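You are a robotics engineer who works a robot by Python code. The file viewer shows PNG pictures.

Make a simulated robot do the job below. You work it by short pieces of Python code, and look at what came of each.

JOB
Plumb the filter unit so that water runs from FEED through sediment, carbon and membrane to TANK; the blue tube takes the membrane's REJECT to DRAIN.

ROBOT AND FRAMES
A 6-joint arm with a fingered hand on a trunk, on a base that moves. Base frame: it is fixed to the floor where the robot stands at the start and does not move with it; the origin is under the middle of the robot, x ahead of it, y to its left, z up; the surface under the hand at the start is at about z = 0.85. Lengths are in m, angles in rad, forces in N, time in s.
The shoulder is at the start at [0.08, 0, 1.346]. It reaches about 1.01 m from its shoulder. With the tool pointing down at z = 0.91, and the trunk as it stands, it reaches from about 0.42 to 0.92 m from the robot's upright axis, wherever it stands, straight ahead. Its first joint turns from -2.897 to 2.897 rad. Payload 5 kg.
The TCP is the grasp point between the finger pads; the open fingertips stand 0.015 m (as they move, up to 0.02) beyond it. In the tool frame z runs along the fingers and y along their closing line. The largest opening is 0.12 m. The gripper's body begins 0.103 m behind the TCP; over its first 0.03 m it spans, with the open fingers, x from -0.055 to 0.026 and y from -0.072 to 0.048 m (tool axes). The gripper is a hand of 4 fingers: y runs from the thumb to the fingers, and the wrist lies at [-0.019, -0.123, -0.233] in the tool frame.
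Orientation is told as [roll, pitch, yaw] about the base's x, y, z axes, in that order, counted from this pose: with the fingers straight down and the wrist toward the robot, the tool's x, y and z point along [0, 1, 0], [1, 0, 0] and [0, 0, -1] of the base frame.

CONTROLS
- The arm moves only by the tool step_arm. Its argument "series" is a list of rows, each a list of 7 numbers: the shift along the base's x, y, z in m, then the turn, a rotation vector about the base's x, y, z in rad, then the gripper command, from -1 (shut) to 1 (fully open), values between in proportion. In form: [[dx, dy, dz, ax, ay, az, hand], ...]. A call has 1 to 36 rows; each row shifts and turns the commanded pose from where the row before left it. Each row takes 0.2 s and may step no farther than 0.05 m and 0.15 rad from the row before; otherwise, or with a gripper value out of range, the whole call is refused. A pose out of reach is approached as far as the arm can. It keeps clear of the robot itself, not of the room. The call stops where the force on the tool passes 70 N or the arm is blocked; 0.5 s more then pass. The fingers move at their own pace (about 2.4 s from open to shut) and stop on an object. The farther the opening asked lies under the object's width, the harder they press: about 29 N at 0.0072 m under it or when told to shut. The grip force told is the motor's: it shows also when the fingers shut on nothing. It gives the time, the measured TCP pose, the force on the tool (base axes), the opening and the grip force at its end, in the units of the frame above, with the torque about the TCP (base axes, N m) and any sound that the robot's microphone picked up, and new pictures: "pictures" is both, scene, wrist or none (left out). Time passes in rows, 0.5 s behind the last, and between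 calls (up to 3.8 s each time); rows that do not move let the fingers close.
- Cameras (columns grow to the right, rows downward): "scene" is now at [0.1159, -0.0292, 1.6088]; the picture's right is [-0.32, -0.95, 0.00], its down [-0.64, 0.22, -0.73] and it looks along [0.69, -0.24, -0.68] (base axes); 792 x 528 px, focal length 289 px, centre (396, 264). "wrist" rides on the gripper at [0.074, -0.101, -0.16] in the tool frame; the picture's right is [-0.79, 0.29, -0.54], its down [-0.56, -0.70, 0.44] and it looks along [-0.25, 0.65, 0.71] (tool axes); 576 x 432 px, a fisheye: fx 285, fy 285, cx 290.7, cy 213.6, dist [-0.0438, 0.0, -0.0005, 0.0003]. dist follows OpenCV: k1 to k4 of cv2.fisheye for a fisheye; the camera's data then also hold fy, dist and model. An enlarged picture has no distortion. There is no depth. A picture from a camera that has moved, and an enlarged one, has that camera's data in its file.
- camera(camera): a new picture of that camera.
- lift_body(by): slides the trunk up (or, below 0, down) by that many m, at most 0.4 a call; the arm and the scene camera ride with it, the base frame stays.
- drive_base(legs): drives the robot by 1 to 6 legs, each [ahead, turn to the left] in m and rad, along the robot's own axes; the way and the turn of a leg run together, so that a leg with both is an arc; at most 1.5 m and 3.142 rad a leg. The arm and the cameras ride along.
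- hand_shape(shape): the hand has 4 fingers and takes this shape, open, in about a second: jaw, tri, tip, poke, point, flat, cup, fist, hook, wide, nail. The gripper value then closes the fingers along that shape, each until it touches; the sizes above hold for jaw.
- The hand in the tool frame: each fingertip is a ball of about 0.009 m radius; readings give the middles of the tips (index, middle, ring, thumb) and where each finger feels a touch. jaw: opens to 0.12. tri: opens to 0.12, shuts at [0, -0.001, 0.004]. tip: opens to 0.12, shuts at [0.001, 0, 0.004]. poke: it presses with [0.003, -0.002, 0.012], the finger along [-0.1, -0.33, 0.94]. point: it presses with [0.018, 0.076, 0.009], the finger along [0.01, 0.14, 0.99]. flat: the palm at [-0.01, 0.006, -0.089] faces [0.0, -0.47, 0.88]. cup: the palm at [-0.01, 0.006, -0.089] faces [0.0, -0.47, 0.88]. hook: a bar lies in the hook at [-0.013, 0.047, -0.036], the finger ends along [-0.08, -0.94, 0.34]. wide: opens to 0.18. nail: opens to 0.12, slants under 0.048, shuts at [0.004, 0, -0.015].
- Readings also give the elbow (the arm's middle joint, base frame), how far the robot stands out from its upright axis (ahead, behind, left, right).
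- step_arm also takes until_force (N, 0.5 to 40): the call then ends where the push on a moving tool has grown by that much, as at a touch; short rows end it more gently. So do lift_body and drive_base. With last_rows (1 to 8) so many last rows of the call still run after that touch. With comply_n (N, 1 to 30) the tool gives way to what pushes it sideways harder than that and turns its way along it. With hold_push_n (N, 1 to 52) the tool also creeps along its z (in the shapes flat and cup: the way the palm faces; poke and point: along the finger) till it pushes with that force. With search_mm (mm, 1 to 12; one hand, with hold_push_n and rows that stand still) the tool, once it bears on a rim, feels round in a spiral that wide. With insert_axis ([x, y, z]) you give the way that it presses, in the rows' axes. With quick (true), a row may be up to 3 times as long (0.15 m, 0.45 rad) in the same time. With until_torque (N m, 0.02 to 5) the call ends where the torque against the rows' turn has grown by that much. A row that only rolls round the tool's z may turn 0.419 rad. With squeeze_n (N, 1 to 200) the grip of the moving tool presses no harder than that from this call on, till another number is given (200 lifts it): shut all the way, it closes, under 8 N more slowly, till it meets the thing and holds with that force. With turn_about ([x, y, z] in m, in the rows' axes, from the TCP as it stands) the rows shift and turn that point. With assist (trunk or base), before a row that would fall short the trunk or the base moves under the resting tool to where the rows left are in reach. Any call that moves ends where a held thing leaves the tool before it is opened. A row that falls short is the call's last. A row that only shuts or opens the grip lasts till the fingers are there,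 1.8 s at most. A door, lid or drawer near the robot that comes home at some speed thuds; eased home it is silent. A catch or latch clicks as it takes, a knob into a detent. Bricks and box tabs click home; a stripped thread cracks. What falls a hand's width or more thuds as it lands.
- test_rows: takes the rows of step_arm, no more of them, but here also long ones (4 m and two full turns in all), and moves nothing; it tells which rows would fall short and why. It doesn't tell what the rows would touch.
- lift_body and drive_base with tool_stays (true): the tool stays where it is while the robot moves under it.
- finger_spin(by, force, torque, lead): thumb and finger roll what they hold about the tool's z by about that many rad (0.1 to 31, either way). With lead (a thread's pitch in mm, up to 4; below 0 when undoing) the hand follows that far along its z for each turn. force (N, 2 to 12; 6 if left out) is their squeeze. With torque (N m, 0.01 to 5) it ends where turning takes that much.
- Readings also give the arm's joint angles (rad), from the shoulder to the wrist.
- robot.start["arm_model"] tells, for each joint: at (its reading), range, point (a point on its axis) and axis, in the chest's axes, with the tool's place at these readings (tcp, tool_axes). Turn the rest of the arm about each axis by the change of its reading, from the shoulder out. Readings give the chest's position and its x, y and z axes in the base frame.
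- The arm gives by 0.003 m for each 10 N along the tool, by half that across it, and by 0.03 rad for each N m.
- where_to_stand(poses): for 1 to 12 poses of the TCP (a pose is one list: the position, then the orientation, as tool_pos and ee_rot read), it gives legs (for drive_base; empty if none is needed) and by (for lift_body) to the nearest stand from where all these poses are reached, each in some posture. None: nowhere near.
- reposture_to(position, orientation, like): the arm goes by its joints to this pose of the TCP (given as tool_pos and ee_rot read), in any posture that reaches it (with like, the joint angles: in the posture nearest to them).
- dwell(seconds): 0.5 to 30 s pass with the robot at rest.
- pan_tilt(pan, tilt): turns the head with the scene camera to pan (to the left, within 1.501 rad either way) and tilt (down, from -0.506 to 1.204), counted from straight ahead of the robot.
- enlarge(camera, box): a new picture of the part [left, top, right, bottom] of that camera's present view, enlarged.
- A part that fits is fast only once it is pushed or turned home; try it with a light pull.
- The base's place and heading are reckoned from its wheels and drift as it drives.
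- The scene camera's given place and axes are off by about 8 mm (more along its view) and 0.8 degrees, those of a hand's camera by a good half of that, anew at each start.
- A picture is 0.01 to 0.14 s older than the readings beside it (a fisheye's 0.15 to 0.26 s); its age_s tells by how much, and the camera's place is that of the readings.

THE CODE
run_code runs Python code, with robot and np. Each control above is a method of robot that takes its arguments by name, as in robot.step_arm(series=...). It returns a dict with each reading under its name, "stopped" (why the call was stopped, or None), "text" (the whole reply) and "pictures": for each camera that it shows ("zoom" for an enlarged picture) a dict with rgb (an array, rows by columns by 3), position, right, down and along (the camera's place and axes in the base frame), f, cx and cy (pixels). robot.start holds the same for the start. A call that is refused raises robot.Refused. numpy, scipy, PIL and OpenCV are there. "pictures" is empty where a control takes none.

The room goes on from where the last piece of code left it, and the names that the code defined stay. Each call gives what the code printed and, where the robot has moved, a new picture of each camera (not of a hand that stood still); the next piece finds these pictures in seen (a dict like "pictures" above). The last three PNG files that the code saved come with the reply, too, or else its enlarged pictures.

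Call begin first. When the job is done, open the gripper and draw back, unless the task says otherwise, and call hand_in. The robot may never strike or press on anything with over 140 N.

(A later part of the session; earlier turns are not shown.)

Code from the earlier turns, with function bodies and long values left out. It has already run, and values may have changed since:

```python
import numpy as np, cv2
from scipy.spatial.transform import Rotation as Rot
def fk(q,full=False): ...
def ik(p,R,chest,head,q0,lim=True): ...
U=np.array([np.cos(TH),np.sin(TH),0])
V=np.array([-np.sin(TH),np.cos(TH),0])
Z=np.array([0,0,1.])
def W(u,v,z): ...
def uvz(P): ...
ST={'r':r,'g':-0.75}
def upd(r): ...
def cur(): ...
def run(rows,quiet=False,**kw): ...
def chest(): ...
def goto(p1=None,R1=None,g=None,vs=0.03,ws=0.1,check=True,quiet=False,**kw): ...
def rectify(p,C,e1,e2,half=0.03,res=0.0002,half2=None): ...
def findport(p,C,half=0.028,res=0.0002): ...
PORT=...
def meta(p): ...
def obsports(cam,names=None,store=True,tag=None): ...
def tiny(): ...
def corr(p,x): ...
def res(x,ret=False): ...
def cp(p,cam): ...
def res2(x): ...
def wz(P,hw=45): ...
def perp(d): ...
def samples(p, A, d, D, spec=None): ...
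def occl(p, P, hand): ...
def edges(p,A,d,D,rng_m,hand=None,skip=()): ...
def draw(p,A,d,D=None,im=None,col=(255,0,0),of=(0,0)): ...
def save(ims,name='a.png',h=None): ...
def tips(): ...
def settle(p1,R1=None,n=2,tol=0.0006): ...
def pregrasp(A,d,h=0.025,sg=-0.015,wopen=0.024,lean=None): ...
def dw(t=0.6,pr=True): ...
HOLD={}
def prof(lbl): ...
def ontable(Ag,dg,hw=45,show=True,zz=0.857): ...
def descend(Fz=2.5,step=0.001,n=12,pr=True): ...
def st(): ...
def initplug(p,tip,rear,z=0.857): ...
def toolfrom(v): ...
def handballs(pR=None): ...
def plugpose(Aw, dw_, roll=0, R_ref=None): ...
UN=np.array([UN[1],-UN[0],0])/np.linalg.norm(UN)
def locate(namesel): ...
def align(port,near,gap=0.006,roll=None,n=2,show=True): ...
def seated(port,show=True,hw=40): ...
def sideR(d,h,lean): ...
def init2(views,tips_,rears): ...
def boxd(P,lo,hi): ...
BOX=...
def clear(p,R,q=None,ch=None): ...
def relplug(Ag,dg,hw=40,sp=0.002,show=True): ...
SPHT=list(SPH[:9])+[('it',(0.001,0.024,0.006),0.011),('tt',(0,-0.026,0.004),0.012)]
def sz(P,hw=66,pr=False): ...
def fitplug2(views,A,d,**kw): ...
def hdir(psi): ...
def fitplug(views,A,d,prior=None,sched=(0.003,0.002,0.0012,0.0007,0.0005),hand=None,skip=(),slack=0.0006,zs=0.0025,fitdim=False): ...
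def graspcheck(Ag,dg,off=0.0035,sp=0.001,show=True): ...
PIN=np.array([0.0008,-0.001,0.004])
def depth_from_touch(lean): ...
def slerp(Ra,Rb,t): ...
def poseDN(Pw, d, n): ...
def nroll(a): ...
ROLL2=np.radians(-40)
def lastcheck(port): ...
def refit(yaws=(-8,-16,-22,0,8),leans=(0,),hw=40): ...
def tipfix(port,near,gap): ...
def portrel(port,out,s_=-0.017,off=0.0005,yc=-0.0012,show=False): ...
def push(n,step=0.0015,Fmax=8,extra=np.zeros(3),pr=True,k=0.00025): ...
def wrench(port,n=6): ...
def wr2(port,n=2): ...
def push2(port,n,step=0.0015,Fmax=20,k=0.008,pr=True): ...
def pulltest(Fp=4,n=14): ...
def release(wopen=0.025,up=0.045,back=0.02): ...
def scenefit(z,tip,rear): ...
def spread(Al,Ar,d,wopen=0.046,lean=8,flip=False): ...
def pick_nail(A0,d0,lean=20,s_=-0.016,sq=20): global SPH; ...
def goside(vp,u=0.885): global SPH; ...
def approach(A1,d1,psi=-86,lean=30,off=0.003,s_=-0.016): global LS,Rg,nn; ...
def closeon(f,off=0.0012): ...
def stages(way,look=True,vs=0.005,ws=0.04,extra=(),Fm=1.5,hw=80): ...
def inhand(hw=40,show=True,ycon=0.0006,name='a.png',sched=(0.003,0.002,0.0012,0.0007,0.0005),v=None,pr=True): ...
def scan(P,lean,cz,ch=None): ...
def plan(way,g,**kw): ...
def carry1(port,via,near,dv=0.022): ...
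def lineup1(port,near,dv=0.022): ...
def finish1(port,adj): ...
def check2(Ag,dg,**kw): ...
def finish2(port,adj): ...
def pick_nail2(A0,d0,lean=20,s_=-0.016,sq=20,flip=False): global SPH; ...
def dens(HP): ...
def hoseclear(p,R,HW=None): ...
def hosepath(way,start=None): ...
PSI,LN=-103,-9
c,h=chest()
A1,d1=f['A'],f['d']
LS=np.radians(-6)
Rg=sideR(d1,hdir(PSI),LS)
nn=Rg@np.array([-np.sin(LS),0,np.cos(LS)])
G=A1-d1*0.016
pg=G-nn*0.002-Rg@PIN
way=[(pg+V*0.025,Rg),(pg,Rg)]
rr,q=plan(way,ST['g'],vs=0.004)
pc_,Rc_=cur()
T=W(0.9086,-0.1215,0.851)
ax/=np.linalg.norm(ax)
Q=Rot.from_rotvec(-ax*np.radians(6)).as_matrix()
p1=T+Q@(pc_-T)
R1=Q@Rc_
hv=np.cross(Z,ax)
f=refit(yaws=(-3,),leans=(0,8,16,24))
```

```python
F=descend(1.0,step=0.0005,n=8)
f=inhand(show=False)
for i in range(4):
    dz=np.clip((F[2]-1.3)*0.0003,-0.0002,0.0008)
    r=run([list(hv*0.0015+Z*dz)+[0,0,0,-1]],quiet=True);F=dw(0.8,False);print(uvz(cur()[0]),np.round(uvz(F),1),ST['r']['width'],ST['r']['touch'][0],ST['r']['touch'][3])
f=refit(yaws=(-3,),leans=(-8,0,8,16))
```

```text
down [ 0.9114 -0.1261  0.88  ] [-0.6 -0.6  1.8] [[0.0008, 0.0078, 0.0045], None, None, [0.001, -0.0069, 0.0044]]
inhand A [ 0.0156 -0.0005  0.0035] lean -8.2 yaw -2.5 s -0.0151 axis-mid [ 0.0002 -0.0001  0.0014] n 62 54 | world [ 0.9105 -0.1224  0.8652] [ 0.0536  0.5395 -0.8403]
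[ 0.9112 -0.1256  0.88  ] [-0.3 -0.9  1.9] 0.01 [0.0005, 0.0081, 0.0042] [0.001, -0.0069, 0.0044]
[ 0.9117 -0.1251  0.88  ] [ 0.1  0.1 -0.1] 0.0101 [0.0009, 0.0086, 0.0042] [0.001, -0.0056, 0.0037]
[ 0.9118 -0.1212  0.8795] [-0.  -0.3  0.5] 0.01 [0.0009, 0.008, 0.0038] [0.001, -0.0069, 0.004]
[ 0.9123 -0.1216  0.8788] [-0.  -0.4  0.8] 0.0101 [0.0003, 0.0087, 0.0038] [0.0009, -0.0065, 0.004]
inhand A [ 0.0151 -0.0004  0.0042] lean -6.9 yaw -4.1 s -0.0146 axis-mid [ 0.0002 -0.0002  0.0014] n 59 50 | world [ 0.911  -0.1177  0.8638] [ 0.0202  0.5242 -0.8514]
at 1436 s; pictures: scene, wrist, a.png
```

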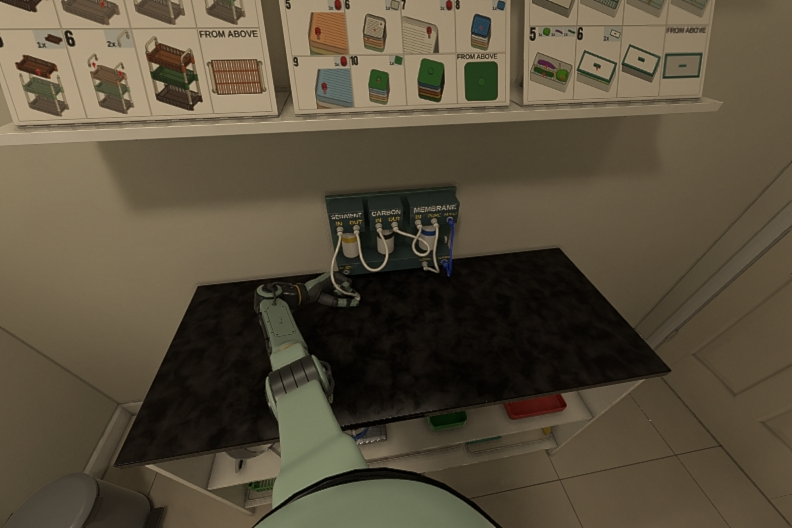

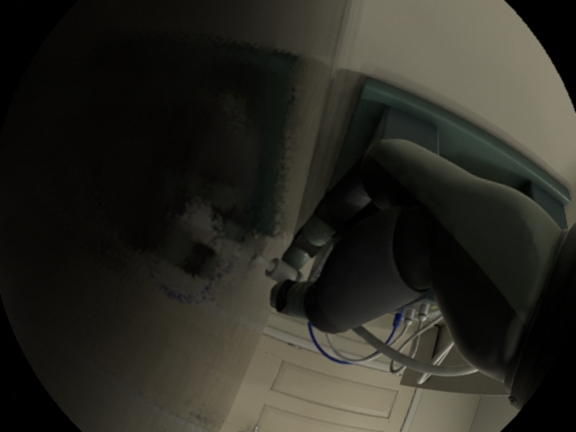

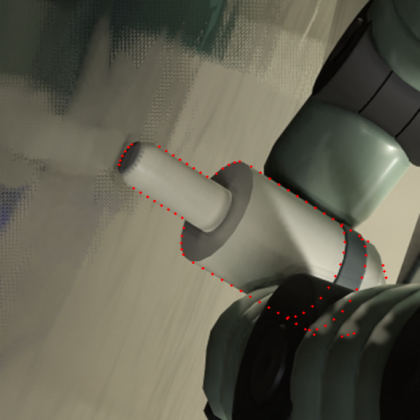

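```python
ROOT=PORT['sin']-UN*0.0287
pc_,Rc_=cur()
for t_ in ((-0.68,-0.22,-0.70),(-0.72,-0.1,-0.68),(-0.65,-0.3,-0.70)):
    tw=W(*t_);tw/=np.linalg.norm(tw);Rt_=sideR(tw,hdir(-90),np.radians(47))
    print(t_,uvz(ROOT+tw*0.29),uvz(-Rt_[:,2]),uvz(Rt_[:,1]))
    way=[(pc_+Z*0.02,Rc_),(W(0.86,-0.12,0.91),slerp(Rc_,Rt_,0.3)),(ROOT+tw*0.26-Rt_@PIN,Rt_),(ROOT+tw*0.30-Rt_@PIN,Rt_)]
    try: plan(way,-1,vs=0.008)
    except Exception as e: print(e)
    print('   taut hose clearance',hoseclear(*way[-1],HW=np.array([ROOT+tw*a_ for a_ in np.linspace(0,0.275,60)])))
```

```text
(-0.68, -0.22, -0.7) [ 0.77   -0.1646  0.8971] [0.3926 0.8261 0.4042] [ 0.7173  0.     -0.6968]
3 rows err 0.0000 jump 0.03 (np.float64(0.0184), 'imcp', 'rail') [-0.4   0.77  0.75 -1.22 -1.49  0.27]
7 rows err 0.0000 jump 0.07 (np.float64(0.0241), 'imcp', 'rail') [-0.4   0.63  1.12 -1.06 -1.63 -0.11]
10 rows err 0.0000 jump 0.07 (np.float64(0.0199), 'ring', 'loop4') [-0.3   0.59  1.36 -0.79 -1.91 -0.67]
5 rows err 0.0000 jump 0.02 (np.float64(0.0108), 'it', 'table') [-0.29  0.5   1.43 -0.78 -1.9  -0.66]
   taut hose clearance (-0.0002, 'ringdip')
(-0.72, -0.1, -0.68) [ 0.7574 -0.13    0.9019] [0.4792 0.752  0.4526] [ 0.6866  0.     -0.727 ]
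3 rows err 0.0000 jump 0.03 (np.float64(0.0184), 'imcp', 'rail') [-0.4   0.77  0.75 -1.22 -1.49  0.27]
7 rows err 0.0000 jump 0.07 (np.float64(0.0238), 'imcp', 'rail') [-0.39  0.64  1.12 -1.03 -1.65 -0.11]
10 rows err 0.0042 jump 0.06 (np.float64(0.0263), 'ring', 'loop4') [-0.31  0.64  1.31 -0.71 -2.01 -0.59]
6 rows err 0.0043 jump 0.02 (np.float64(0.0149), 'it', 'table') [-0.32  0.55  1.39 -0.7  -2.01 -0.57]
plan bad 0.0043 0.07
   taut hose clearance (-0.0002, 'ringdip')
(-0.65, -0.3, -0.7) [ 0.7789 -0.1877  0.8973] [0.3357 0.8698 0.3616] [ 0.7328  0.     -0.6805]
3 rows err 0.0000 jump 0.03 (np.float64(0.0184), 'imcp', 'rail') [-0.4   0.77  0.75 -1.22 -1.49  0.27]
7 rows err 0.0000 jump 0.07 (np.float64(0.0243), 'imcp', 'rail') [-0.41  0.62  1.12 -1.08 -1.62 -0.11]
11 rows err 0.0000 jump 0.06 (np.float64(0.0153), 'palm2', 'loop4') [-0.28  0.56  1.38 -0.84 -1.84 -0.72]
6 rows err 0.0000 jump 0.02 (np.float64(0.0114), 'it', 'table') [-0.28  0.47  1.44 -0.83 -1.82 -0.71]
   taut hose clearance (-0.0002, 'ringdip')
at 1436 s; pictures: none, as the robot has not moved
```

```python
tw=W(-0.68,-0.22,-0.70);tw/=np.linalg.norm(tw);Rt_=sideR(tw,hdir(-90),np.radians(47))
way=[(pc_+Z*0.02,Rc_),(W(0.86,-0.12,0.91),slerp(Rc_,Rt_,0.3)),(ROOT+tw*0.262-Rt_@PIN,Rt_)]
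rr,q=plan(way,-1,vs=0.005,ws=0.04,pr=False)
for x_ in rr:
    r=run(x_,quiet=True,until_force=3);F=dw(0.5)
    if r['stopped']: break
f=refit(yaws=(-3,),leans=(0,10,20));z_=sz(W(0.87,-0.13,0.98),80);save([draw(f['v'],f['A'],f['d']),z_['rgb']],h=420)
```

```text
uvz [ 0.9133 -0.1211  0.8981] F [ 0.08 -0.14 -0.11] T [0.01, 0.0, 0.01] w 0.0112 4.2 [('touch', [[0.001, 0.0078, 0.0034], None, None, [0.0009, -0.0061, 0.0039]])]
uvz [ 0.8598 -0.1206  0.9096] F [-0.4  -0.27 -0.12] T [0.0, 0.01, -0.01] w 0.012 4.6 [('touch', [[0.0004, 0.0081, 0.0039], None, None, [0.0009, -0.0062, 0.0035]])]
uvz [ 0.7914 -0.1564  0.9181] F [0.21 0.36 0.53] T [0.0, 0.0, 0.01] w 0.012 3.5 [('touch', [[0.0012, 0.0073, 0.0039], None, None, [0.0013, -0.0066, 0.0036]])]
inhand A [0.0158 0.0001 0.0038] lean -6.6 yaw -2.1 s -0.0150 axis-mid [ 0.0001 -0.0002  0.0013] n 59 56 | world [ 0.7821 -0.1492  0.9081] [-0.5556  0.6513 -0.5169]
at 1445 s; pictures: scene, wrist, a.png
```

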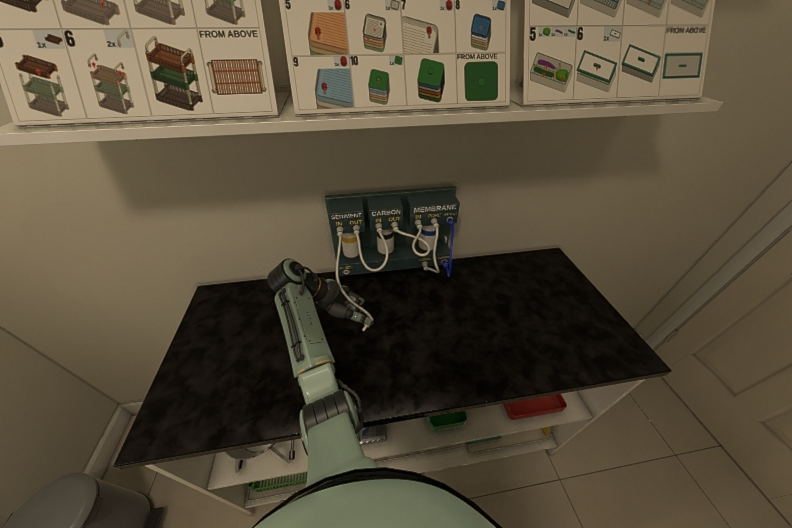

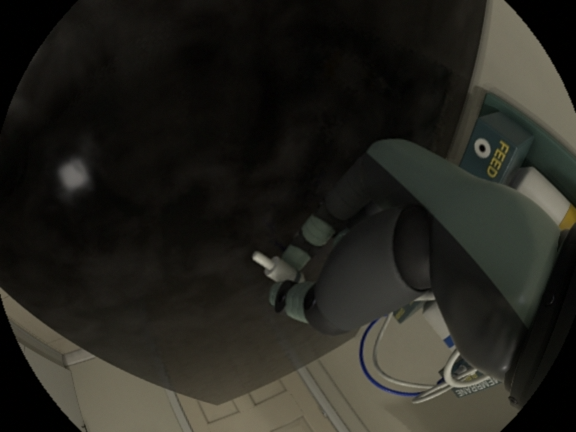

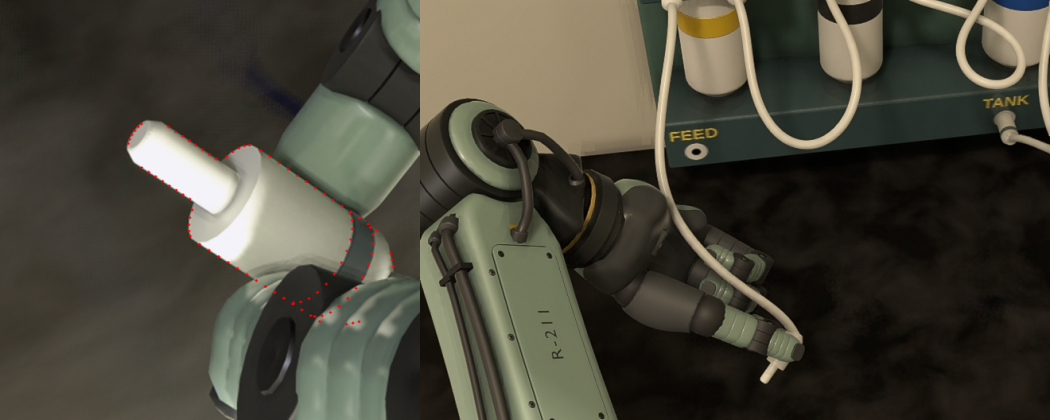

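```python
def taut(n,Fm,step=0.003):
    for i in range(n):
        r=run([list(tw*step)+[0,0,0,-1]],quiet=True,until_force=3);F=dw(0.7,False);p,R=cur();L=(p+R@PIN-ROOT)@tw
        print('L %.4f pull %.1f'%(L,-F@tw),np.round(uvz(F),1),ST['r']['width'],ST['r']['gripper_force'])
        if r['stopped'] or -F@tw>Fm: break
taut(12,1.2)
f=refit(yaws=(-3,),leans=(0,10,20,30));z_=sz(W(0.87,-0.13,0.98),80);save([draw(f['v'],f['A'],f['d']),z_['rgb']],h=420)
```

```text
L 0.2640 pull 0.0 [ 0.3 -0.  -0.2] 0.012 4.3
L 0.2662 pull 0.4 [0.3 0.  0.2] 0.012 4.1
L 0.2709 pull 0.4 [0.3 0.  0.3] 0.012 4.2
L 0.2732 pull 0.5 [0.7 0.  0.1] 0.012 3.6
L 0.2762 pull 1.2 [0.9 0.4 0.7] 0.0121 3.7
L 0.2786 pull 2.3 [2.  0.3 1.3] 0.0121 4.4
inhand A [0.0159 0.0001 0.0046] lean -3.4 yaw -1.9 s -0.0150 axis-mid [ 0.0001 -0.0003  0.0013] n 58 57 | world [ 0.7689 -0.1541  0.8953] [-0.5763  0.6105 -0.5432]
at 1452 s; pictures: scene, wrist, a.png
```

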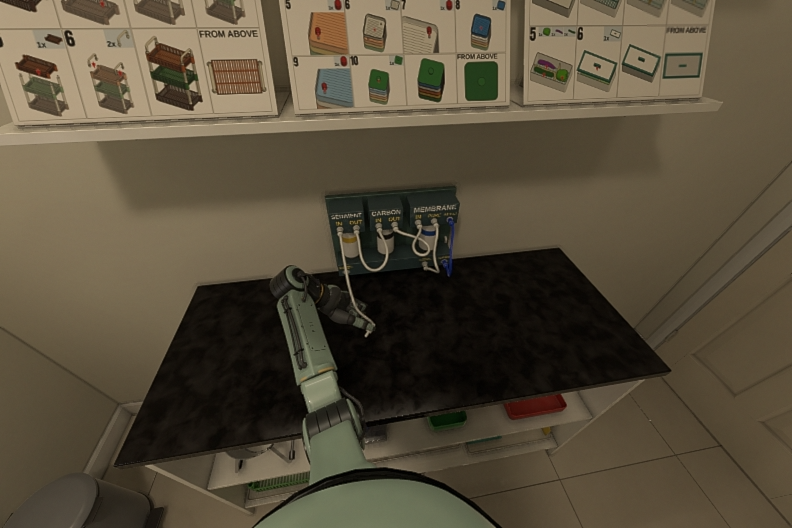

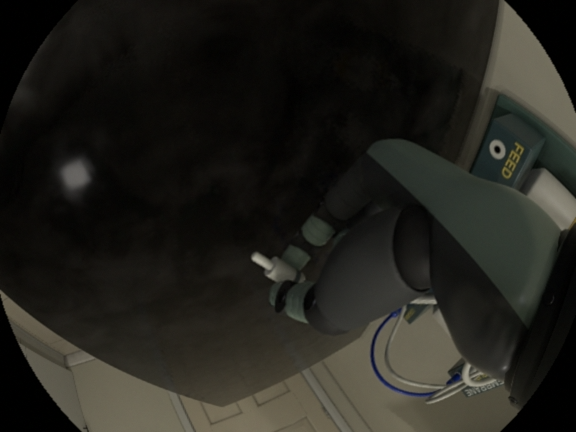

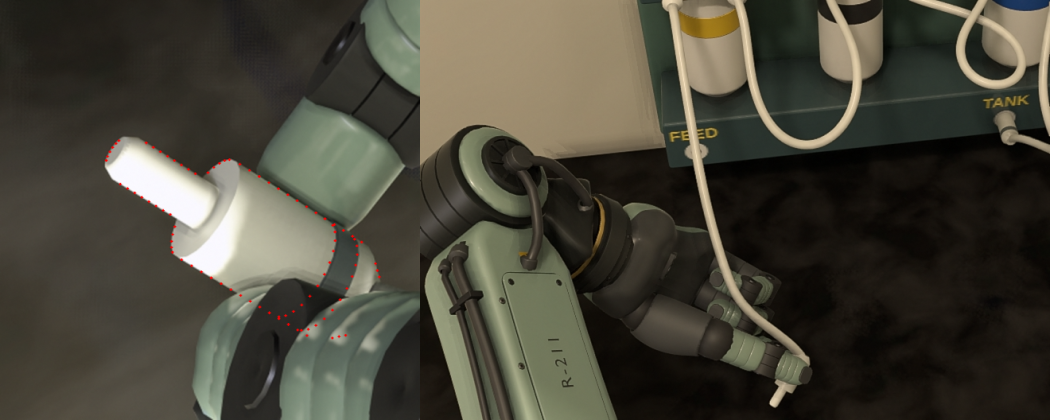

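```python
run([[0,0,0,0,0,0,-1]]*4,squeeze_n=3,quiet=True)
for k in range(3):
    F=dw(1.0,False);print('pull %.1f'%(-F@tw),ST['r']['width'],ST['r']['gripper_force'],ST['r']['touch'])
    f=inhand(show=False)
    if np.degrees(np.arctan2(HOLD['d'][2],HOLD['d'][0]))>22: break
    if -F@tw<2.5: taut(2,2.3,0.0012)
f=refit(yaws=(-3,),leans=(0,10,20))
```

```text
pull 1.8 0.0097 3.0 [[0.0025, 0.0078, 0.0038], None, None, [0.0013, -0.0076, 0.0041]]
inhand A [ 0.0156 -0.0009  0.0053] lean -2.9 yaw -4.3 s -0.0148 axis-mid [ 0.     -0.0004  0.0016] n 61 59 | world [ 0.7679 -0.1549  0.8958] [-0.6088  0.6012 -0.5176]
L 0.2802 pull 2.1 [1.6 0.  1.5] 0.0097 3.6
L 0.2808 pull 2.6 [2.2 0.2 1.5] 0.0097 3.7
pull 2.7 0.0097 2.8 [[0.0017, 0.0076, 0.0046], None, None, [0.0, -0.0075, 0.0041]]
inhand A [ 0.0156 -0.0009  0.0057] lean -1.5 yaw -4.2 s -0.0148 axis-mid [ 0.     -0.0004  0.0017] n 60 59 | world [ 0.7676 -0.1556  0.8936] [-0.6175  0.5827 -0.5285]
pull 2.6 0.0097 2.8 [[0.0012, 0.008, 0.0044], None, None, [-0.0002, -0.0069, 0.0042]]
inhand A [ 0.0156 -0.0009  0.0058] lean -1.6 yaw -4.3 s -0.0148 axis-mid [ 0.     -0.0004  0.0017] n 61 59 | world [ 0.7677 -0.1556  0.8936] [-0.6174  0.5836 -0.5275]
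inhand A [ 0.0156 -0.0008  0.0058] lean -1.5 yaw -4.2 s -0.0148 axis-mid [ 0.     -0.0004  0.0018] n 60 59 | world [ 0.7677 -0.1556  0.8936] [-0.6172  0.5831 -0.5283]
at 1459 s; pictures: scene, wrist, a.png
```

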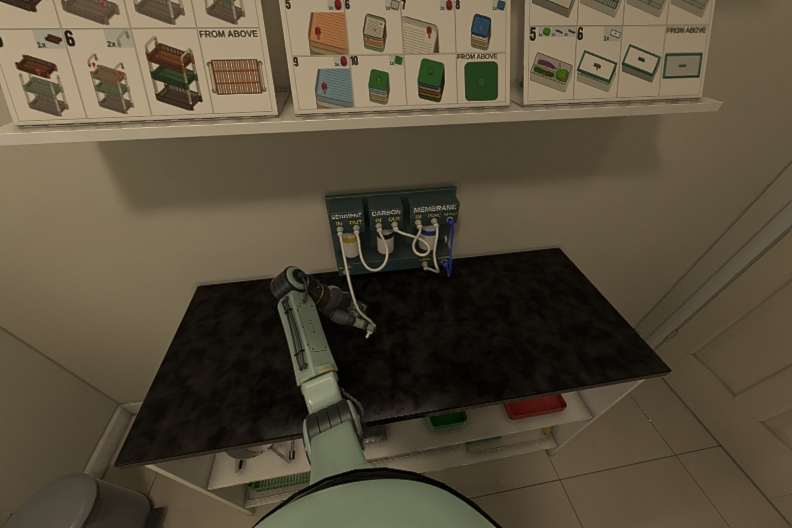

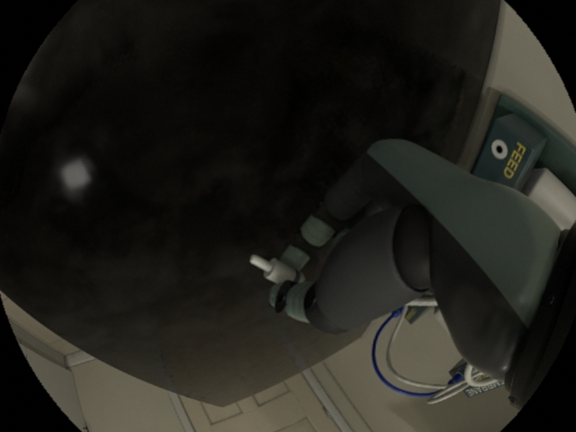

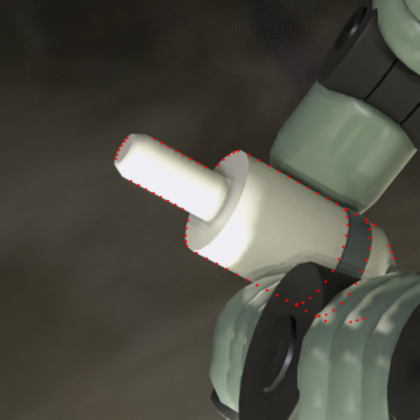

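```python
Rt2=sideR(tw,hdir(-90),np.radians(24));Rt3=sideR(tw,hdir(-90),np.radians(38))
way=[(ROOT+tw*0.270-Rt_@PIN,Rt_),(ROOT+tw*0.272-Rt2@PIN,Rt2)]
rr,q=plan(way,-1,vs=0.003,ws=0.03)
for x_ in rr:
    r=run(x_,quiet=True,until_force=2.5);F=dw(0.5)
    if r['stopped']: break
taut(10,1.5,0.002)
f=refit(yaws=(-3,),leans=(0,10,20));z_=sz(W(0.84,-0.13,0.95),50);save([draw(f['v'],f['A'],f['d']),z_['rgb']],h=420)
```

```text
4 rows err 0.0000 jump 0.01 (np.float64(0.0259), 'it', 'table') [-0.3   0.56  1.38 -0.79 -1.91 -0.67]
14 rows err 0.0000 jump 0.02 (np.float64(0.0259), 'ipip', 'table') [-0.4   0.42  1.43 -1.03 -1.72 -0.83]
uvz [ 0.7853 -0.158   0.9116] F [ 0.18  0.07 -0.12] T [-0.03, 0.0, -0.03] w 0.0097 3.2 [('touch', [[0.0018, 0.008, 0.0048], None, None, [0.001, -0.0067, 0.0037]])]
uvz [ 0.7836 -0.1554  0.9095] F [0.36 0.03 0.11] T [-0.02, 0.03, 0.03] w 0.0098 2.7 [('touch', [[0.0023, 0.0078, 0.0055], None, None, [0.0012, -0.0064, 0.0041]])]
L 0.2746 pull -0.2 [-0.2  0.1 -0.2] 0.0098 3.0
L 0.2755 pull -0.1 [ 0.  -0.1 -0.1] 0.0098 3.0
L 0.2789 pull 0.0 [ 0.   0.1 -0. ] 0.0098 3.1
L 0.2815 pull 0.1 [-0.   0.1  0.1] 0.0098 2.7
L 0.2837 pull 0.4 [0.1 0.2 0.4] 0.0098 2.7
L 0.2858 pull -0.0 [-0. -0.  0.] 0.0098 3.1
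L 0.2873 pull 0.4 [ 0.3 -0.1  0.3] 0.0098 3.1
L 0.2900 pull 0.7 [0.6 0.4 0.2] 0.0098 2.9
L 0.2917 pull 0.8 [ 0.7 -0.3  0.5] 0.0098 2.5
L 0.2924 pull 1.5 [1.2 0.3 0.9] 0.0093 3.0
inhand A [ 0.0156 -0.0006  0.005 ] lean -2.3 yaw -3.2 s -0.0149 axis-mid [0.     0.0001 0.0008] n 60 50 | world [ 0.7586 -0.1628  0.8857] [-0.7181  0.2236 -0.659 ]
at 1477 s; pictures: scene, wrist, a.png
```

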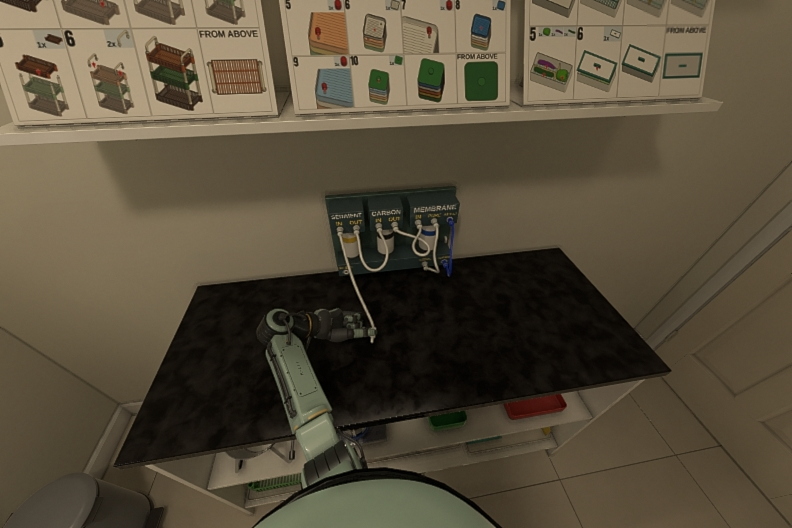

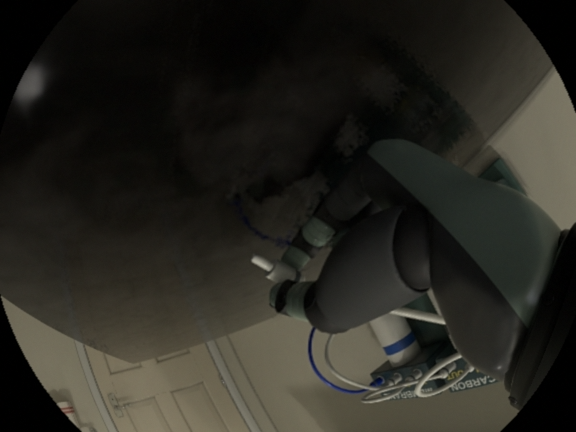

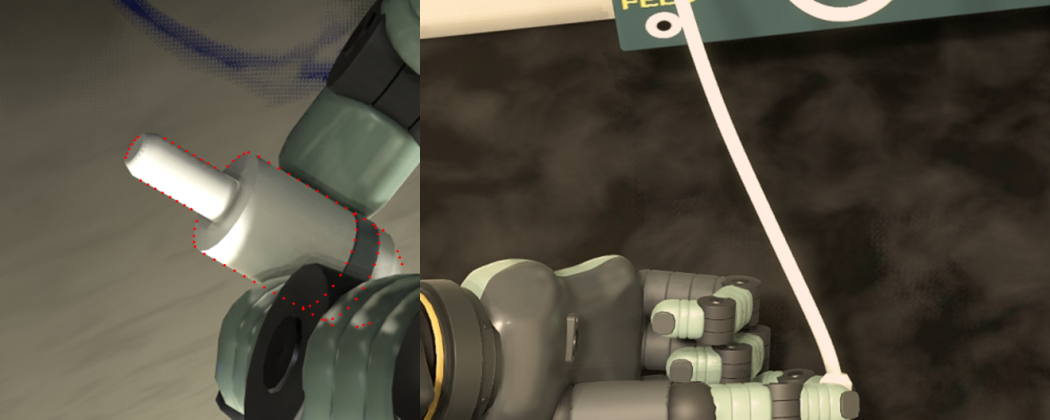

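```python
def leanof(): return np.degrees(np.arctan2(HOLD['d'][2],HOLD['d'][0]))
Rt3=sideR(tw,hdir(-90),np.radians(39))
r=goto(ROOT+tw*0.289-Rt3@PIN,Rt3,vs=0.003,ws=0.02,until_force=2.5,quiet=True);F=dw(0.6)
run([[0,0,0,0,0,0,-1]]*4,squeeze_n=2,quiet=True)
for k in range(5):
    F=dw(0.8,False);print('pull %.1f'%(-F@tw),ST['r']['width'],ST['r']['gripper_force'],ST['r']['touch'])
    f=inhand(show=False)
    if leanof()>24 or ST['r']['width']<0.006: break
    if -F@tw<2.0: taut(2,1.8,0.001)
f=refit(yaws=(-3,),leans=(0,10,20));z_=sz(W(0.84,-0.13,0.95),50);save([draw(f['v'],f['A'],f['d']),z_['rgb']],h=420)
```

```text
uvz [ 0.7736 -0.1611  0.8974] F [0.56 0.46 0.43] T [-0.05, 0.0, 0.02] w 0.0084 2.6 [('touch', [[0.0012, 0.0076, 0.0043], None, None, [0.0004, -0.007, 0.0053]])]
pull 0.9 0.0092 2.0 [[0.001, 0.0077, 0.0059], None, None, [0.0003, -0.0079, 0.005]]
inhand A [ 0.0153 -0.0008  0.006 ] lean -1.3 yaw -3.8 s -0.0147 axis-mid [ 0.     -0.0003  0.0019] n 61 59 | world [ 0.7617 -0.1588  0.8858] [-0.6658  0.4622 -0.5857]
L 0.2904 pull 0.8 [0.5 0.2 0.6] 0.0092 2.3
L 0.2918 pull 1.4 [0.9 0.2 1. ] 0.0092 1.9
pull 0.9 0.0092 2.0 [[0.0012, 0.0079, 0.0054], None, None, [-0.0002, -0.0071, 0.0054]]
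inhand A [ 0.0151 -0.0009  0.007 ] lean 2.9 yaw -3.9 s -0.0147 axis-mid [-0.0001 -0.0003  0.0018] n 61 59 | world [ 0.7604 -0.1595  0.8847] [-0.688   0.3963 -0.608 ]
L 0.2917 pull 1.2 [1.  0.1 0.8] 0.0092 1.9
L 0.2924 pull 1.2 [1.1 0.1 0.7] 0.0092 2.1
pull 1.5 0.0092 2.6 [[0.0014, 0.0085, 0.005], None, None, [-0.0004, -0.0066, 0.0045]]
inhand A [ 0.0149 -0.0009  0.0076] lean 6.2 yaw -4.0 s -0.0148 axis-mid [-0.0002 -0.0004  0.0015] n 64 63 | world [ 0.7593 -0.1615  0.8831] [-0.7042  0.3416 -0.6224]
L 0.2943 pull 1.9 [1.3 0.4 1.3] 0.0092 2.4
pull 1.7 0.0092 2.5 [[0.0007, 0.0087, 0.0049], None, None, [-0.0003, -0.0063, 0.0036]]
inhand A [ 0.0148 -0.001   0.0079] lean 7.7 yaw -4.1 s -0.0148 axis-mid [-0.0002 -0.0002  0.0013] n 64 63 | world [ 0.7576 -0.1623  0.8838] [-0.7119  0.3169 -0.6267]
L 0.2949 pull 1.9 [1.5 0.3 1.2] 0.0092 1.8
pull 1.7 0.0092 1.8 [[0.0014, 0.0089, 0.0051], None, None, [-0.0002, -0.0078, 0.0041]]
inhand A [ 0.0143 -0.001   0.0086] lean 10.0 yaw -4.7 s -0.0145 axis-mid [-0.0002 -0.0001  0.0014] n 64 58 | world [ 0.7565 -0.1634  0.8837] [-0.728   0.2776 -0.6269]
L 0.2964 pull 2.1 [1.4 0.5 1.5] 0.0092 1.9
inhand A [ 0.0135 -0.001   0.0104] lean 19.2 yaw -3.9 s -0.0143 axis-mid [-0.0004 -0.0003  0.001 ] n 63 60 | world [ 0.7553 -0.1644  0.8821] [-0.7393  0.1202 -0.6625]
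at 1496 s; pictures: scene, wrist, a.png
```

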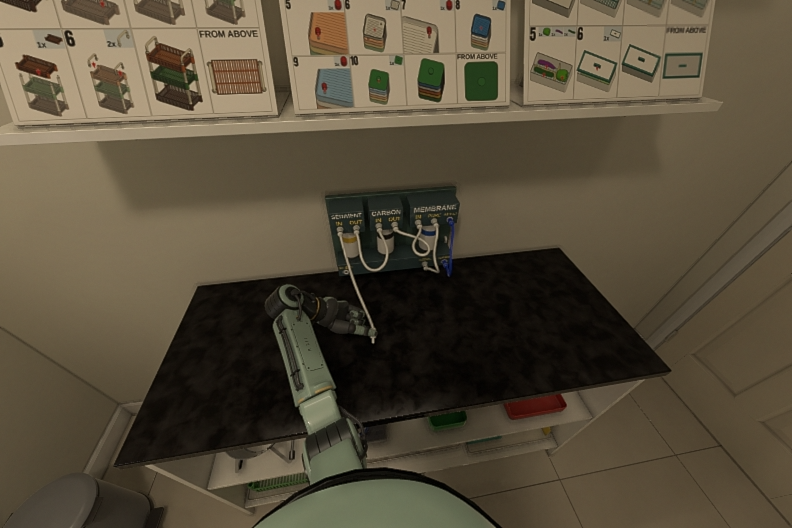

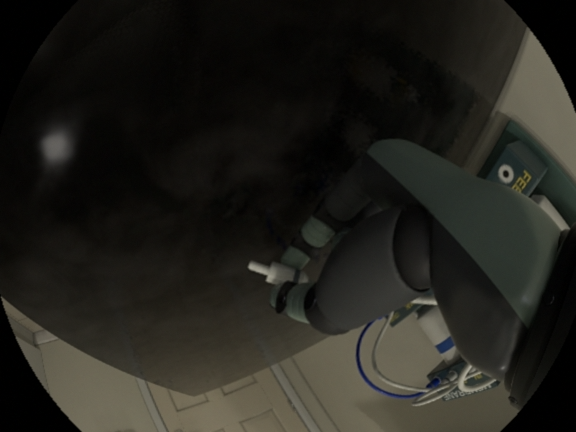

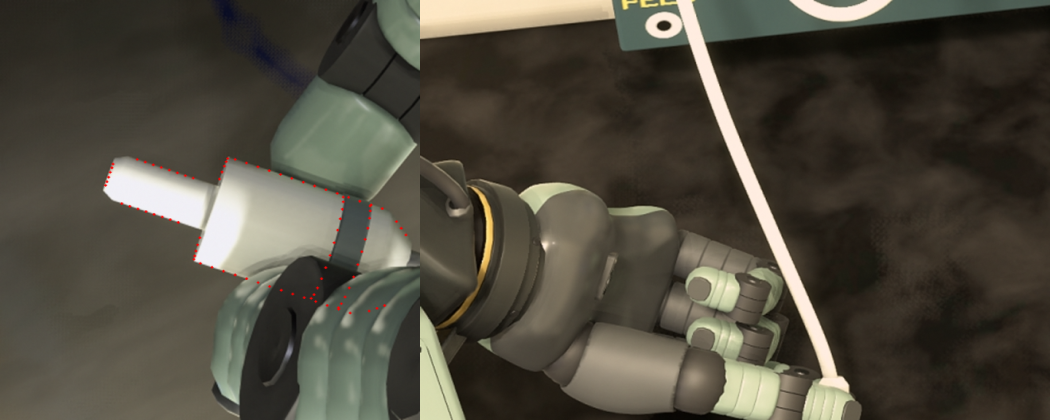

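```python
for k in range(3):
    F=dw(0.6,False);print('pull %.1f'%(-F@tw),ST['r']['width'],ST['r']['gripper_force'])
    f=refit(yaws=(-4,),leans=(0,5))
    sv=(np.array([0.0005,0,0.0045])-HOLD['A'])@HOLD['d']
    if leanof()>23 or sv>-0.0137: break
    if -F@tw<1.9: taut(1,1.8,0.0008)
run([[0,0,0,0,0,0,-1]]*3,squeeze_n=6,quiet=True)
r=run([list(-tw*0.002)+[0,0,0,-1]]*3,quiet=True);st()
run([[0,0,0,0,0,0,-1]]*3,squeeze_n=13,quiet=True);st();f=refit(yaws=(-4,-10,2))
```

```text
pull 1.8 0.0092 1.6
inhand A [ 0.0133 -0.001   0.0106] lean 20.1 yaw -4.0 s -0.0143 axis-mid [-0.0004 -0.0003  0.001 ] n 64 60 | world [ 0.7553 -0.1647  0.8821] [-0.7425  0.1042 -0.6617]
L 0.2966 pull 1.8 [1.3 0.3 1.2] 0.0092 2.1
pull 2.0 0.0092 1.7
inhand A [ 0.0131 -0.0011  0.0107] lean 21.3 yaw -4.2 s -0.0141 axis-mid [-0.0004 -0.0004  0.0009] n 64 61 | world [ 0.7555 -0.1646  0.8827] [-0.7457  0.087  -0.6606]
pull 1.9 0.0092 1.5
inhand A [ 0.0131 -0.001   0.0108] lean 21.3 yaw -4.2 s -0.0141 axis-mid [-0.0004 -0.0003  0.0009] n 64 61 | world [ 0.7555 -0.1647  0.8827] [-0.7457  0.0874 -0.6605]
z 0.8973 [0.4 0.2 0.4] w 0.0093 6.0 [0.0025, 0.014, 0.0045] [-0.0009, -0.0152, 0.0025] [[0.0018, 0.0079, 0.0054], None, None, [0.0002, -0.0069, 0.0038]]
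z 0.8973 [0.6 0.1 0.3] w 0.0084 13.5 [0.0017, 0.0128, 0.0046] [0.0, -0.0135, 0.0034] [[0.0015, 0.0071, 0.0047], None, None, [0.0001, -0.0069, 0.0036]]
inhand A [ 0.0135 -0.002   0.0099] lean 21.1 yaw -5.4 s -0.0140 axis-mid [-0.0004 -0.0003  0.0009] n 59 57 | world [ 0.7588 -0.1633  0.8852] [-0.7595  0.0904 -0.6442]
at 1503 s; pictures: scene, wrist, a.png
```

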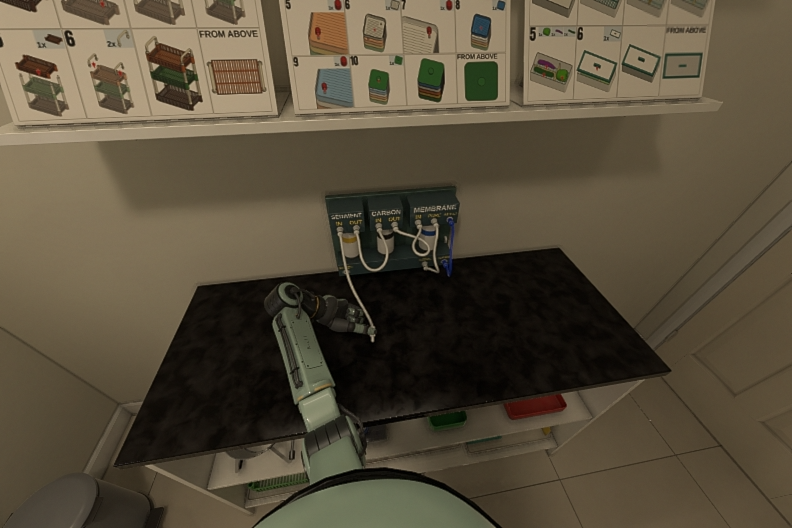

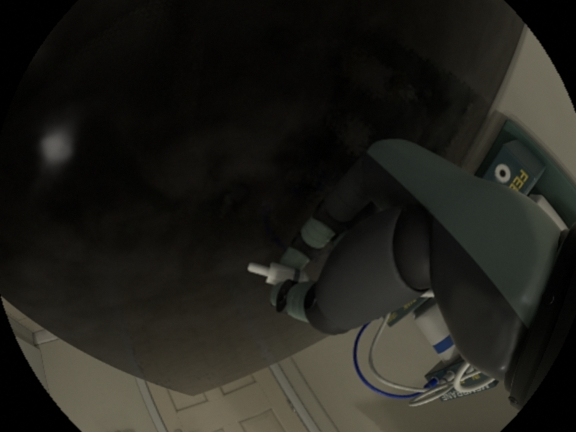

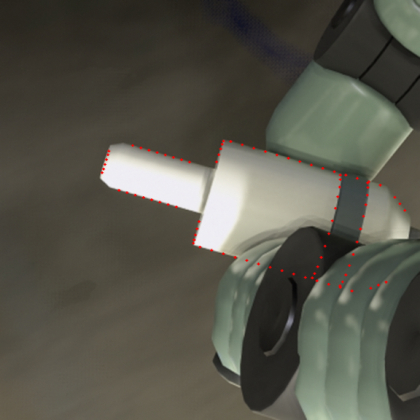

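```python
BOX['sin']=((0.95,-0.1085,1.09),(1.0,-0.093,1.11))
vt=-0.0998
S=[poseDN(W(.80,-.09,.90),W(-.5,.2,-.85),V),poseDN(W(.86,-.03,.905),W(-.15,.15,-1),V),poseDN(W(.905,-.035,.935),W(.25,.05,-1),V),poseDN(W(.92,-.04,.98),W(.7,0,-.7),V),poseDN(W(.935,vt+.05,.99),W(1,-.1,-.15),nroll(72)),poseDN(W(.945,vt+.04,.95),U,nroll(55)),plugpose(PORT['feed']-UN*0.034,UN,ROLL2)]
for cz in (1.34,1.30,1.38):
    print(cz);ch=(np.array([c[0],c[1],cz]),h);q_,_=ik(*cur(),ch[0],h,np.array(ST['r']['joint angles']))
    try: plan(S+[plugpose(PORT['feed'],UN,ROLL2)],-1,vs=0.008,ws=0.06,q=q_,ch=ch)
    except Exception as e: print(e)
```

```text
1.34
11 rows err 0.0000 jump 0.03 (np.float64(0.0179), 'it', 'table') [-0.45  0.51  1.41 -0.9  -1.76 -0.36]
11 rows err 0.0000 jump 0.04 (np.float64(0.0288), 'it', 'table') [-0.56  0.56  1.2  -1.11 -1.53  0.04]
7 rows err 0.0000 jump 0.07 (np.float64(0.0337), 'cam', 'table') [-0.56  0.58  1.04 -1.45 -1.39  0.44]
10 rows err 0.0000 jump 0.07 (np.float64(0.0247), 'cam', 'table') [-0.55  0.64  0.79 -1.87 -1.48  1.07]
13 rows err 0.0444 jump 0.17 (np.float64(0.0202), 'wrist', 'table') [-0.53  0.96  0.21 -1.78 -1.88  1.94]
6 rows err 0.0424 jump 0.05 (np.float64(0.028), 'wrist', 'table') [-0.51  0.98  0.21 -1.54 -1.79  2.23]
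6 rows err 0.0234 jump 0.03 (np.float64(0.0281), 'it', 'loop4') [-0.44  1.01  0.21 -1.35 -1.69  2.29]
5 rows err 0.0216 jump 0.01 (np.float64(-0.0002), 'tt', 'rail') [-0.42  1.03  0.21 -1.35 -1.63  2.27]
plan bad 0.0444 0.17
1.3
11 rows err 0.0000 jump 0.03 (np.float64(0.0179), 'it', 'table') [-0.45  0.54  1.48 -0.92 -1.82 -0.44]
11 rows err 0.0000 jump 0.04 (np.float64(0.0288), 'it', 'table') [-0.56  0.58  1.29 -1.11 -1.58 -0.05]
7 rows err 0.0000 jump 0.06 (np.float64(0.0337), 'cam', 'table') [-0.56  0.58  1.16 -1.43 -1.4   0.33]
10 rows err 0.0000 jump 0.07 (np.float64(0.0247), 'cam', 'table') [-0.55  0.61  0.96 -1.86 -1.43  0.94]
13 rows err 0.0300 jump 0.21 (np.float64(0.0202), 'wrist', 'table') [-0.52  1.01  0.21 -1.8  -1.9   1.89]
6 rows err 0.0282 jump 0.05 (np.float64(0.028), 'wrist', 'table') [-0.51  1.03  0.21 -1.56 -1.82  2.18]
6 rows err 0.0099 jump 0.22 (np.float64(0.0281), 'it', 'loop4') [-0.44  0.87  0.63 -1.39 -1.75  2.02]
5 rows err 0.0093 jump 0.23 (np.float64(-0.0002), 'tt', 'rail') [-0.42  1.08  0.21 -1.36 -1.66  2.23]
plan bad 0.0300 0.23
1.38
11 rows err 0.0000 jump 0.03 (np.float64(0.0179), 'it', 'table') [-0.45  0.49  1.32 -0.89 -1.7  -0.27]
11 rows err 0.0000 jump 0.04 (np.float64(0.0288), 'it', 'table') [-0.56  0.56  1.09 -1.12 -1.48  0.15]
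7 rows err 0.0000 jump 0.07 (np.float64(0.0337), 'cam', 'table') [-0.56  0.6   0.89 -1.48 -1.37  0.58]
10 rows err 0.0000 jump 0.08 (np.float64(0.0247), 'cam', 'table') [-0.55  0.72  0.52 -1.88 -1.53  1.26]
13 rows err 0.0598 jump 0.18 (np.float64(0.0202), 'wrist', 'table') [-0.53  0.92  0.21 -1.75 -1.86  1.99]
6 rows err 0.0577 jump 0.05 (np.float64(0.028), 'wrist', 'table') [-0.51  0.94  0.21 -1.53 -1.75  2.28]
6 rows err 0.0381 jump 0.03 (np.float64(0.0281), 'it', 'loop4') [-0.44  0.97  0.21 -1.34 -1.65  2.34]
5 rows err 0.0352 jump 0.01 (np.float64(-0.0002), 'tt', 'rail') [-0.41  0.99  0.21 -1.34 -1.58  2.32]
plan bad 0.0598 0.18
at 1503 s; pictures: none, as the robot has not moved
```

```python
q0_=np.array([-0.45,0.85,0,0.7,-1.35,-1.7,1.9])
def tst(p,R,cz):
    ch=(np.array([c[0],c[1],cz]),h);q_,e_=ik(p,R,ch[0],h,q0_);cl=clear(p,R,q_,ch)
    return 'e %.3f j4 %.2f j6 %.2f el %.2f %s'%(e_,q_[3],q_[5],fk(q_,True)[2][3][2]+cz,(float(cl[0]),cl[1],cl[2]))
for cz in (1.20,1.24,1.28,1.32):
    print(cz)
    for rl in (-15,-25,-40): print('   ',rl,tst(*plugpose(PORT['feed'],UN,np.radians(rl)),cz),'|',tst(*plugpose(PORT['feed']-UN*0.034,UN,np.radians(rl)),cz))
    print('    S4',tst(*poseDN(W(.925,vt+.045,.985),W(1,.15,-.3),nroll(65)),cz),'| S5',tst(*poseDN(W(.935,vt+.03,.95),W(1,.15,0),nroll(45)),cz))
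```

```text
1.2
    -15 e 0.000 j4 1.01 j6 -1.83 el 1.00 (-0.0002, 'tt', 'rail') | e 0.000 j4 1.21 j6 -1.90 el 0.97 (0.0065, 'ipip', 'loop4')
    -25 e 0.000 j4 0.90 j6 -1.79 el 1.00 (-0.0002, 'tt', 'rail') | e 0.000 j4 1.12 j6 -1.85 el 0.96 (0.0157, 'ipip', 'loop4')
    -40 e 0.000 j4 0.68 j6 -1.75 el 1.01 (-0.0002, 'tt', 'rail') | e 0.000 j4 0.95 j6 -1.79 el 0.96 (0.0281, 'it', 'loop4')
    S4 e 0.000 j4 1.15 j6 -1.60 el 0.92 (0.0241, 'fore', 'table') | S5 e 0.000 j4 1.18 j6 -1.70 el 0.93 (0.0247, 'fore', 'table')
1.24
    -15 e 0.000 j4 0.96 j6 -1.79 el 1.03 (-0.0002, 'tt', 'rail') | e 0.000 j4 1.17 j6 -1.86 el 0.99 (0.0065, 'ipip', 'loop4')
    -25 e 0.000 j4 0.83 j6 -1.76 el 1.03 (-0.0002, 'tt', 'rail') | e 0.000 j4 1.06 j6 -1.82 el 0.99 (0.0157, 'ipip', 'loop4')
    -40 e 0.000 j4 0.51 j6 -1.73 el 1.06 (-0.0002, 'tt', 'rail') | e 0.000 j4 0.85 j6 -1.78 el 1.00 (0.0281, 'it', 'loop4')
    S4 e 0.000 j4 1.07 j6 -1.61 el 0.96 (0.0555, 'fore', 'table') | S5 e 0.000 j4 1.10 j6 -1.69 el 0.96 (0.0462, 'it', 'loop4')
1.28
    -15 e 0.000 j4 0.89 j6 -1.74 el 1.06 (-0.0002, 'tt', 'rail') | e 0.000 j4 1.11 j6 -1.81 el 1.02 (0.0065, 'ipip', 'loop4')
    -25 e 0.000 j4 0.73 j6 -1.71 el 1.07 (-0.0002, 'tt', 'rail') | e 0.000 j4 0.98 j6 -1.78 el 1.03 (0.0157, 'ipip', 'loop4')
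    -40 e 0.004 j4 0.21 j6 -1.68 el 1.13 (-0.0002, 'tt', 'rail') | e 0.000 j4 0.72 j6 -1.76 el 1.04 (0.0281, 'it', 'loop4')
    S4 e 0.000 j4 0.96 j6 -1.63 el 1.00 (0.0666, 'it', 'can') | S5 e 0.000 j4 1.01 j6 -1.68 el 1.00 (0.0462, 'it', 'loop4')
1.32
    -15 e 0.000 j4 0.80 j6 -1.68 el 1.10 (-0.0002, 'tt', 'rail') | e 0.000 j4 1.03 j6 -1.76 el 1.06 (0.0065, 'ipip', 'loop4')
    -25 e 0.000 j4 0.57 j6 -1.66 el 1.12 (-0.0002, 'tt', 'rail') | e 0.000 j4 0.88 j6 -1.74 el 1.07 (0.0157, 'ipip', 'loop4')
    -40 e 0.015 j4 0.21 j6 -1.65 el 1.15 (-0.0002, 'tt', 'rail') | e 0.000 j4 0.50 j6 -1.73 el 1.10 (0.0281, 'it', 'loop4')
    S4 e 0.000 j4 0.82 j6 -1.65 el 1.04 (0.0666, 'it', 'can') | S5 e 0.000 j4 0.88 j6 -1.67 el 1.04 (0.0462, 'it', 'loop4')
at 1503 s; pictures: none, as the robot has not moved
```

```python
r=stages(S[:2],hw=90)
r=upd(robot.lift_body(by=-0.08,tool_stays=True));c,h=chest();print(c);st()
```

```text
17 rows err 0.0000 jump 0.02 (np.float64(0.0176), 'it', 'table') [-0.45  0.51  1.4  -0.9  -1.76 -0.35]
17 rows err 0.0000 jump 0.03 (np.float64(0.0284), 'it', 'table') [-0.56  0.56  1.2  -1.11 -1.53  0.05]
uvz [ 0.8026 -0.0853  0.9018] F [-0.05 -0.1   0.15] T [-0.05, 0.02, 0.02] w 0.0084 13.1 [('touch', [[0.0011, 0.0076, 0.0045], None, None, [0.0002, -0.0069, 0.0038]])]
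uvz [ 0.8618 -0.0233  0.906 ] F [-0.14  0.33 -0.05] T [0.04, -0.02, -0.01] w 0.0084 12.9 [('touch', [[0.0011, 0.0079, 0.0049], None, None, [-0.0002, -0.0063, 0.004]])]
inhand A [ 0.0127 -0.0015  0.0109] lean 22.4 yaw -5.9 s -0.0136 axis-mid [-0.0006 -0.0004  0.0015] n 60 52 | world [ 0.858  -0.0275  0.8911] [-0.1614  0.1213 -0.9794]
[ 0.144  -0.1557  1.2634]
z 0.9070 [-0.2  0.   0.2] w 0.0084 12.9 [0.002, 0.0145, 0.0054] [-0.0003, -0.014, 0.0031] [[0.0012, 0.0079, 0.0053], None, None, [-0.0001, -0.0068, 0.0034]]
at 1514 s; pictures: scene, wrist, a.png
```

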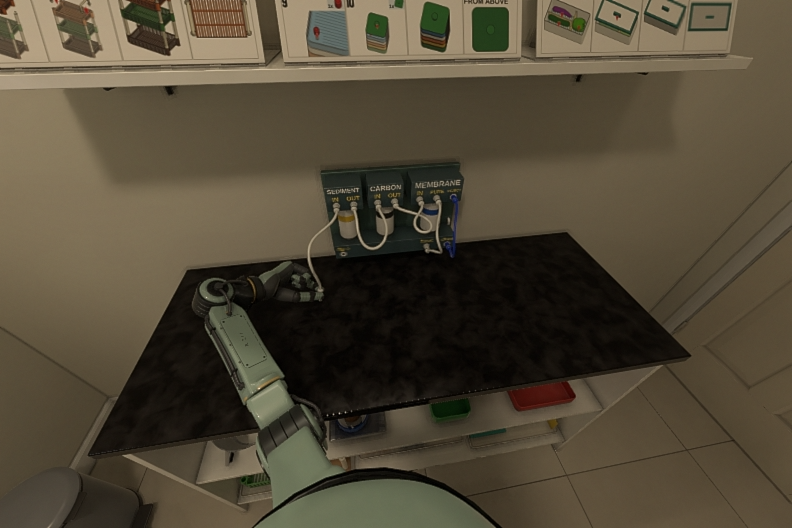

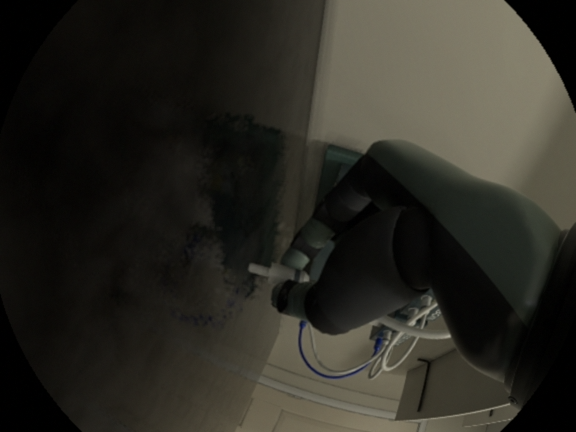

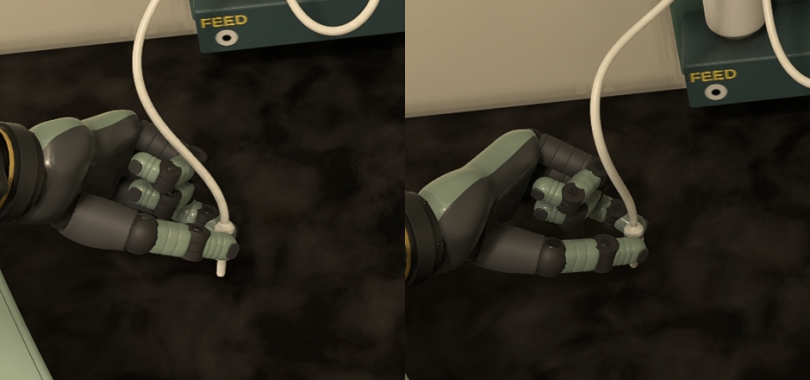

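```python
RF=np.radians(-30)
S2_=[poseDN(W(.895,-.03,.93),W(.25,.05,-1),V),poseDN(W(.91,-.035,.965),W(.7,.05,-.7),nroll(82)),poseDN(W(.922,vt+.055,.975),W(1,.1,-.3),nroll(65)),poseDN(W(.935,vt+.035,.95),W(1,.1,0),nroll(45)),plugpose(PORT['feed']-UN*0.034,UN,RF)]
r=stages(S2_[:3],extra=S2_[3:]+[plugpose(PORT['feed'],UN,RF)],hw=90)
```

```text
11 rows err 0.0000 jump 0.04 (np.float64(0.0313), 'cam', 'table') [-0.58  0.57  1.29 -1.41 -1.43  0.24]
14 rows err 0.0000 jump 0.05 (np.float64(0.0287), 'cam', 'table') [-0.57  0.61  1.1  -1.75 -1.46  0.86]
15 rows err 0.0000 jump 0.04 (np.float64(0.0352), 'cam', 'table') [-0.55  0.75  0.89 -1.75 -1.68  1.46]
12 rows err 0.0000 jump 0.03 (np.float64(0.0491), 'it', 'rail') [-0.5   0.76  0.96 -1.51 -1.73  1.78]
9 rows err 0.0000 jump 0.03 (np.float64(0.0214), 'ipip', 'loop4') [-0.42  0.82  0.96 -1.27 -1.77  1.83]
7 rows err 0.0000 jump 0.05 (np.float64(-0.0008), 'tt', 'rail') [-0.4   0.95  0.7  -1.25 -1.72  1.95]
uvz [ 0.8932 -0.0242  0.9326] F [ 0.06  0.07 -0.03] T [0.01, 0.01, 0.02] w 0.0084 13.4 [('touch', [[0.001, 0.0084, 0.0053], None, None, [0.0002, -0.0068, 0.0038]])]
uvz [ 0.909  -0.0303  0.9679] F [-0.29 -0.31 -0.08] T [0.0, 0.01, 0.01] w 0.0084 13.0 [('touch', [[0.0008, 0.0078, 0.005], None, None, [0.0, -0.0067, 0.004]])]
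uvz [ 0.9207 -0.0413  0.9765] F [ 0.29 -0.   -0.16] T [-0.03, -0.01, 0.0] w 0.0084 12.5 [('touch', [[0.0003, 0.0078, 0.0052], None, None, [-0.0007, -0.0071, 0.004]])]
inhand A [ 0.0125 -0.0015  0.0111] lean 22.5 yaw -6.5 s -0.0135 axis-mid [-0.0008 -0.0003  0.0018] n 60 52 | world [ 0.9356 -0.044   0.9699] [ 0.9487  0.0984 -0.3005]
at 1525 s; pictures: scene, wrist, a.png
```

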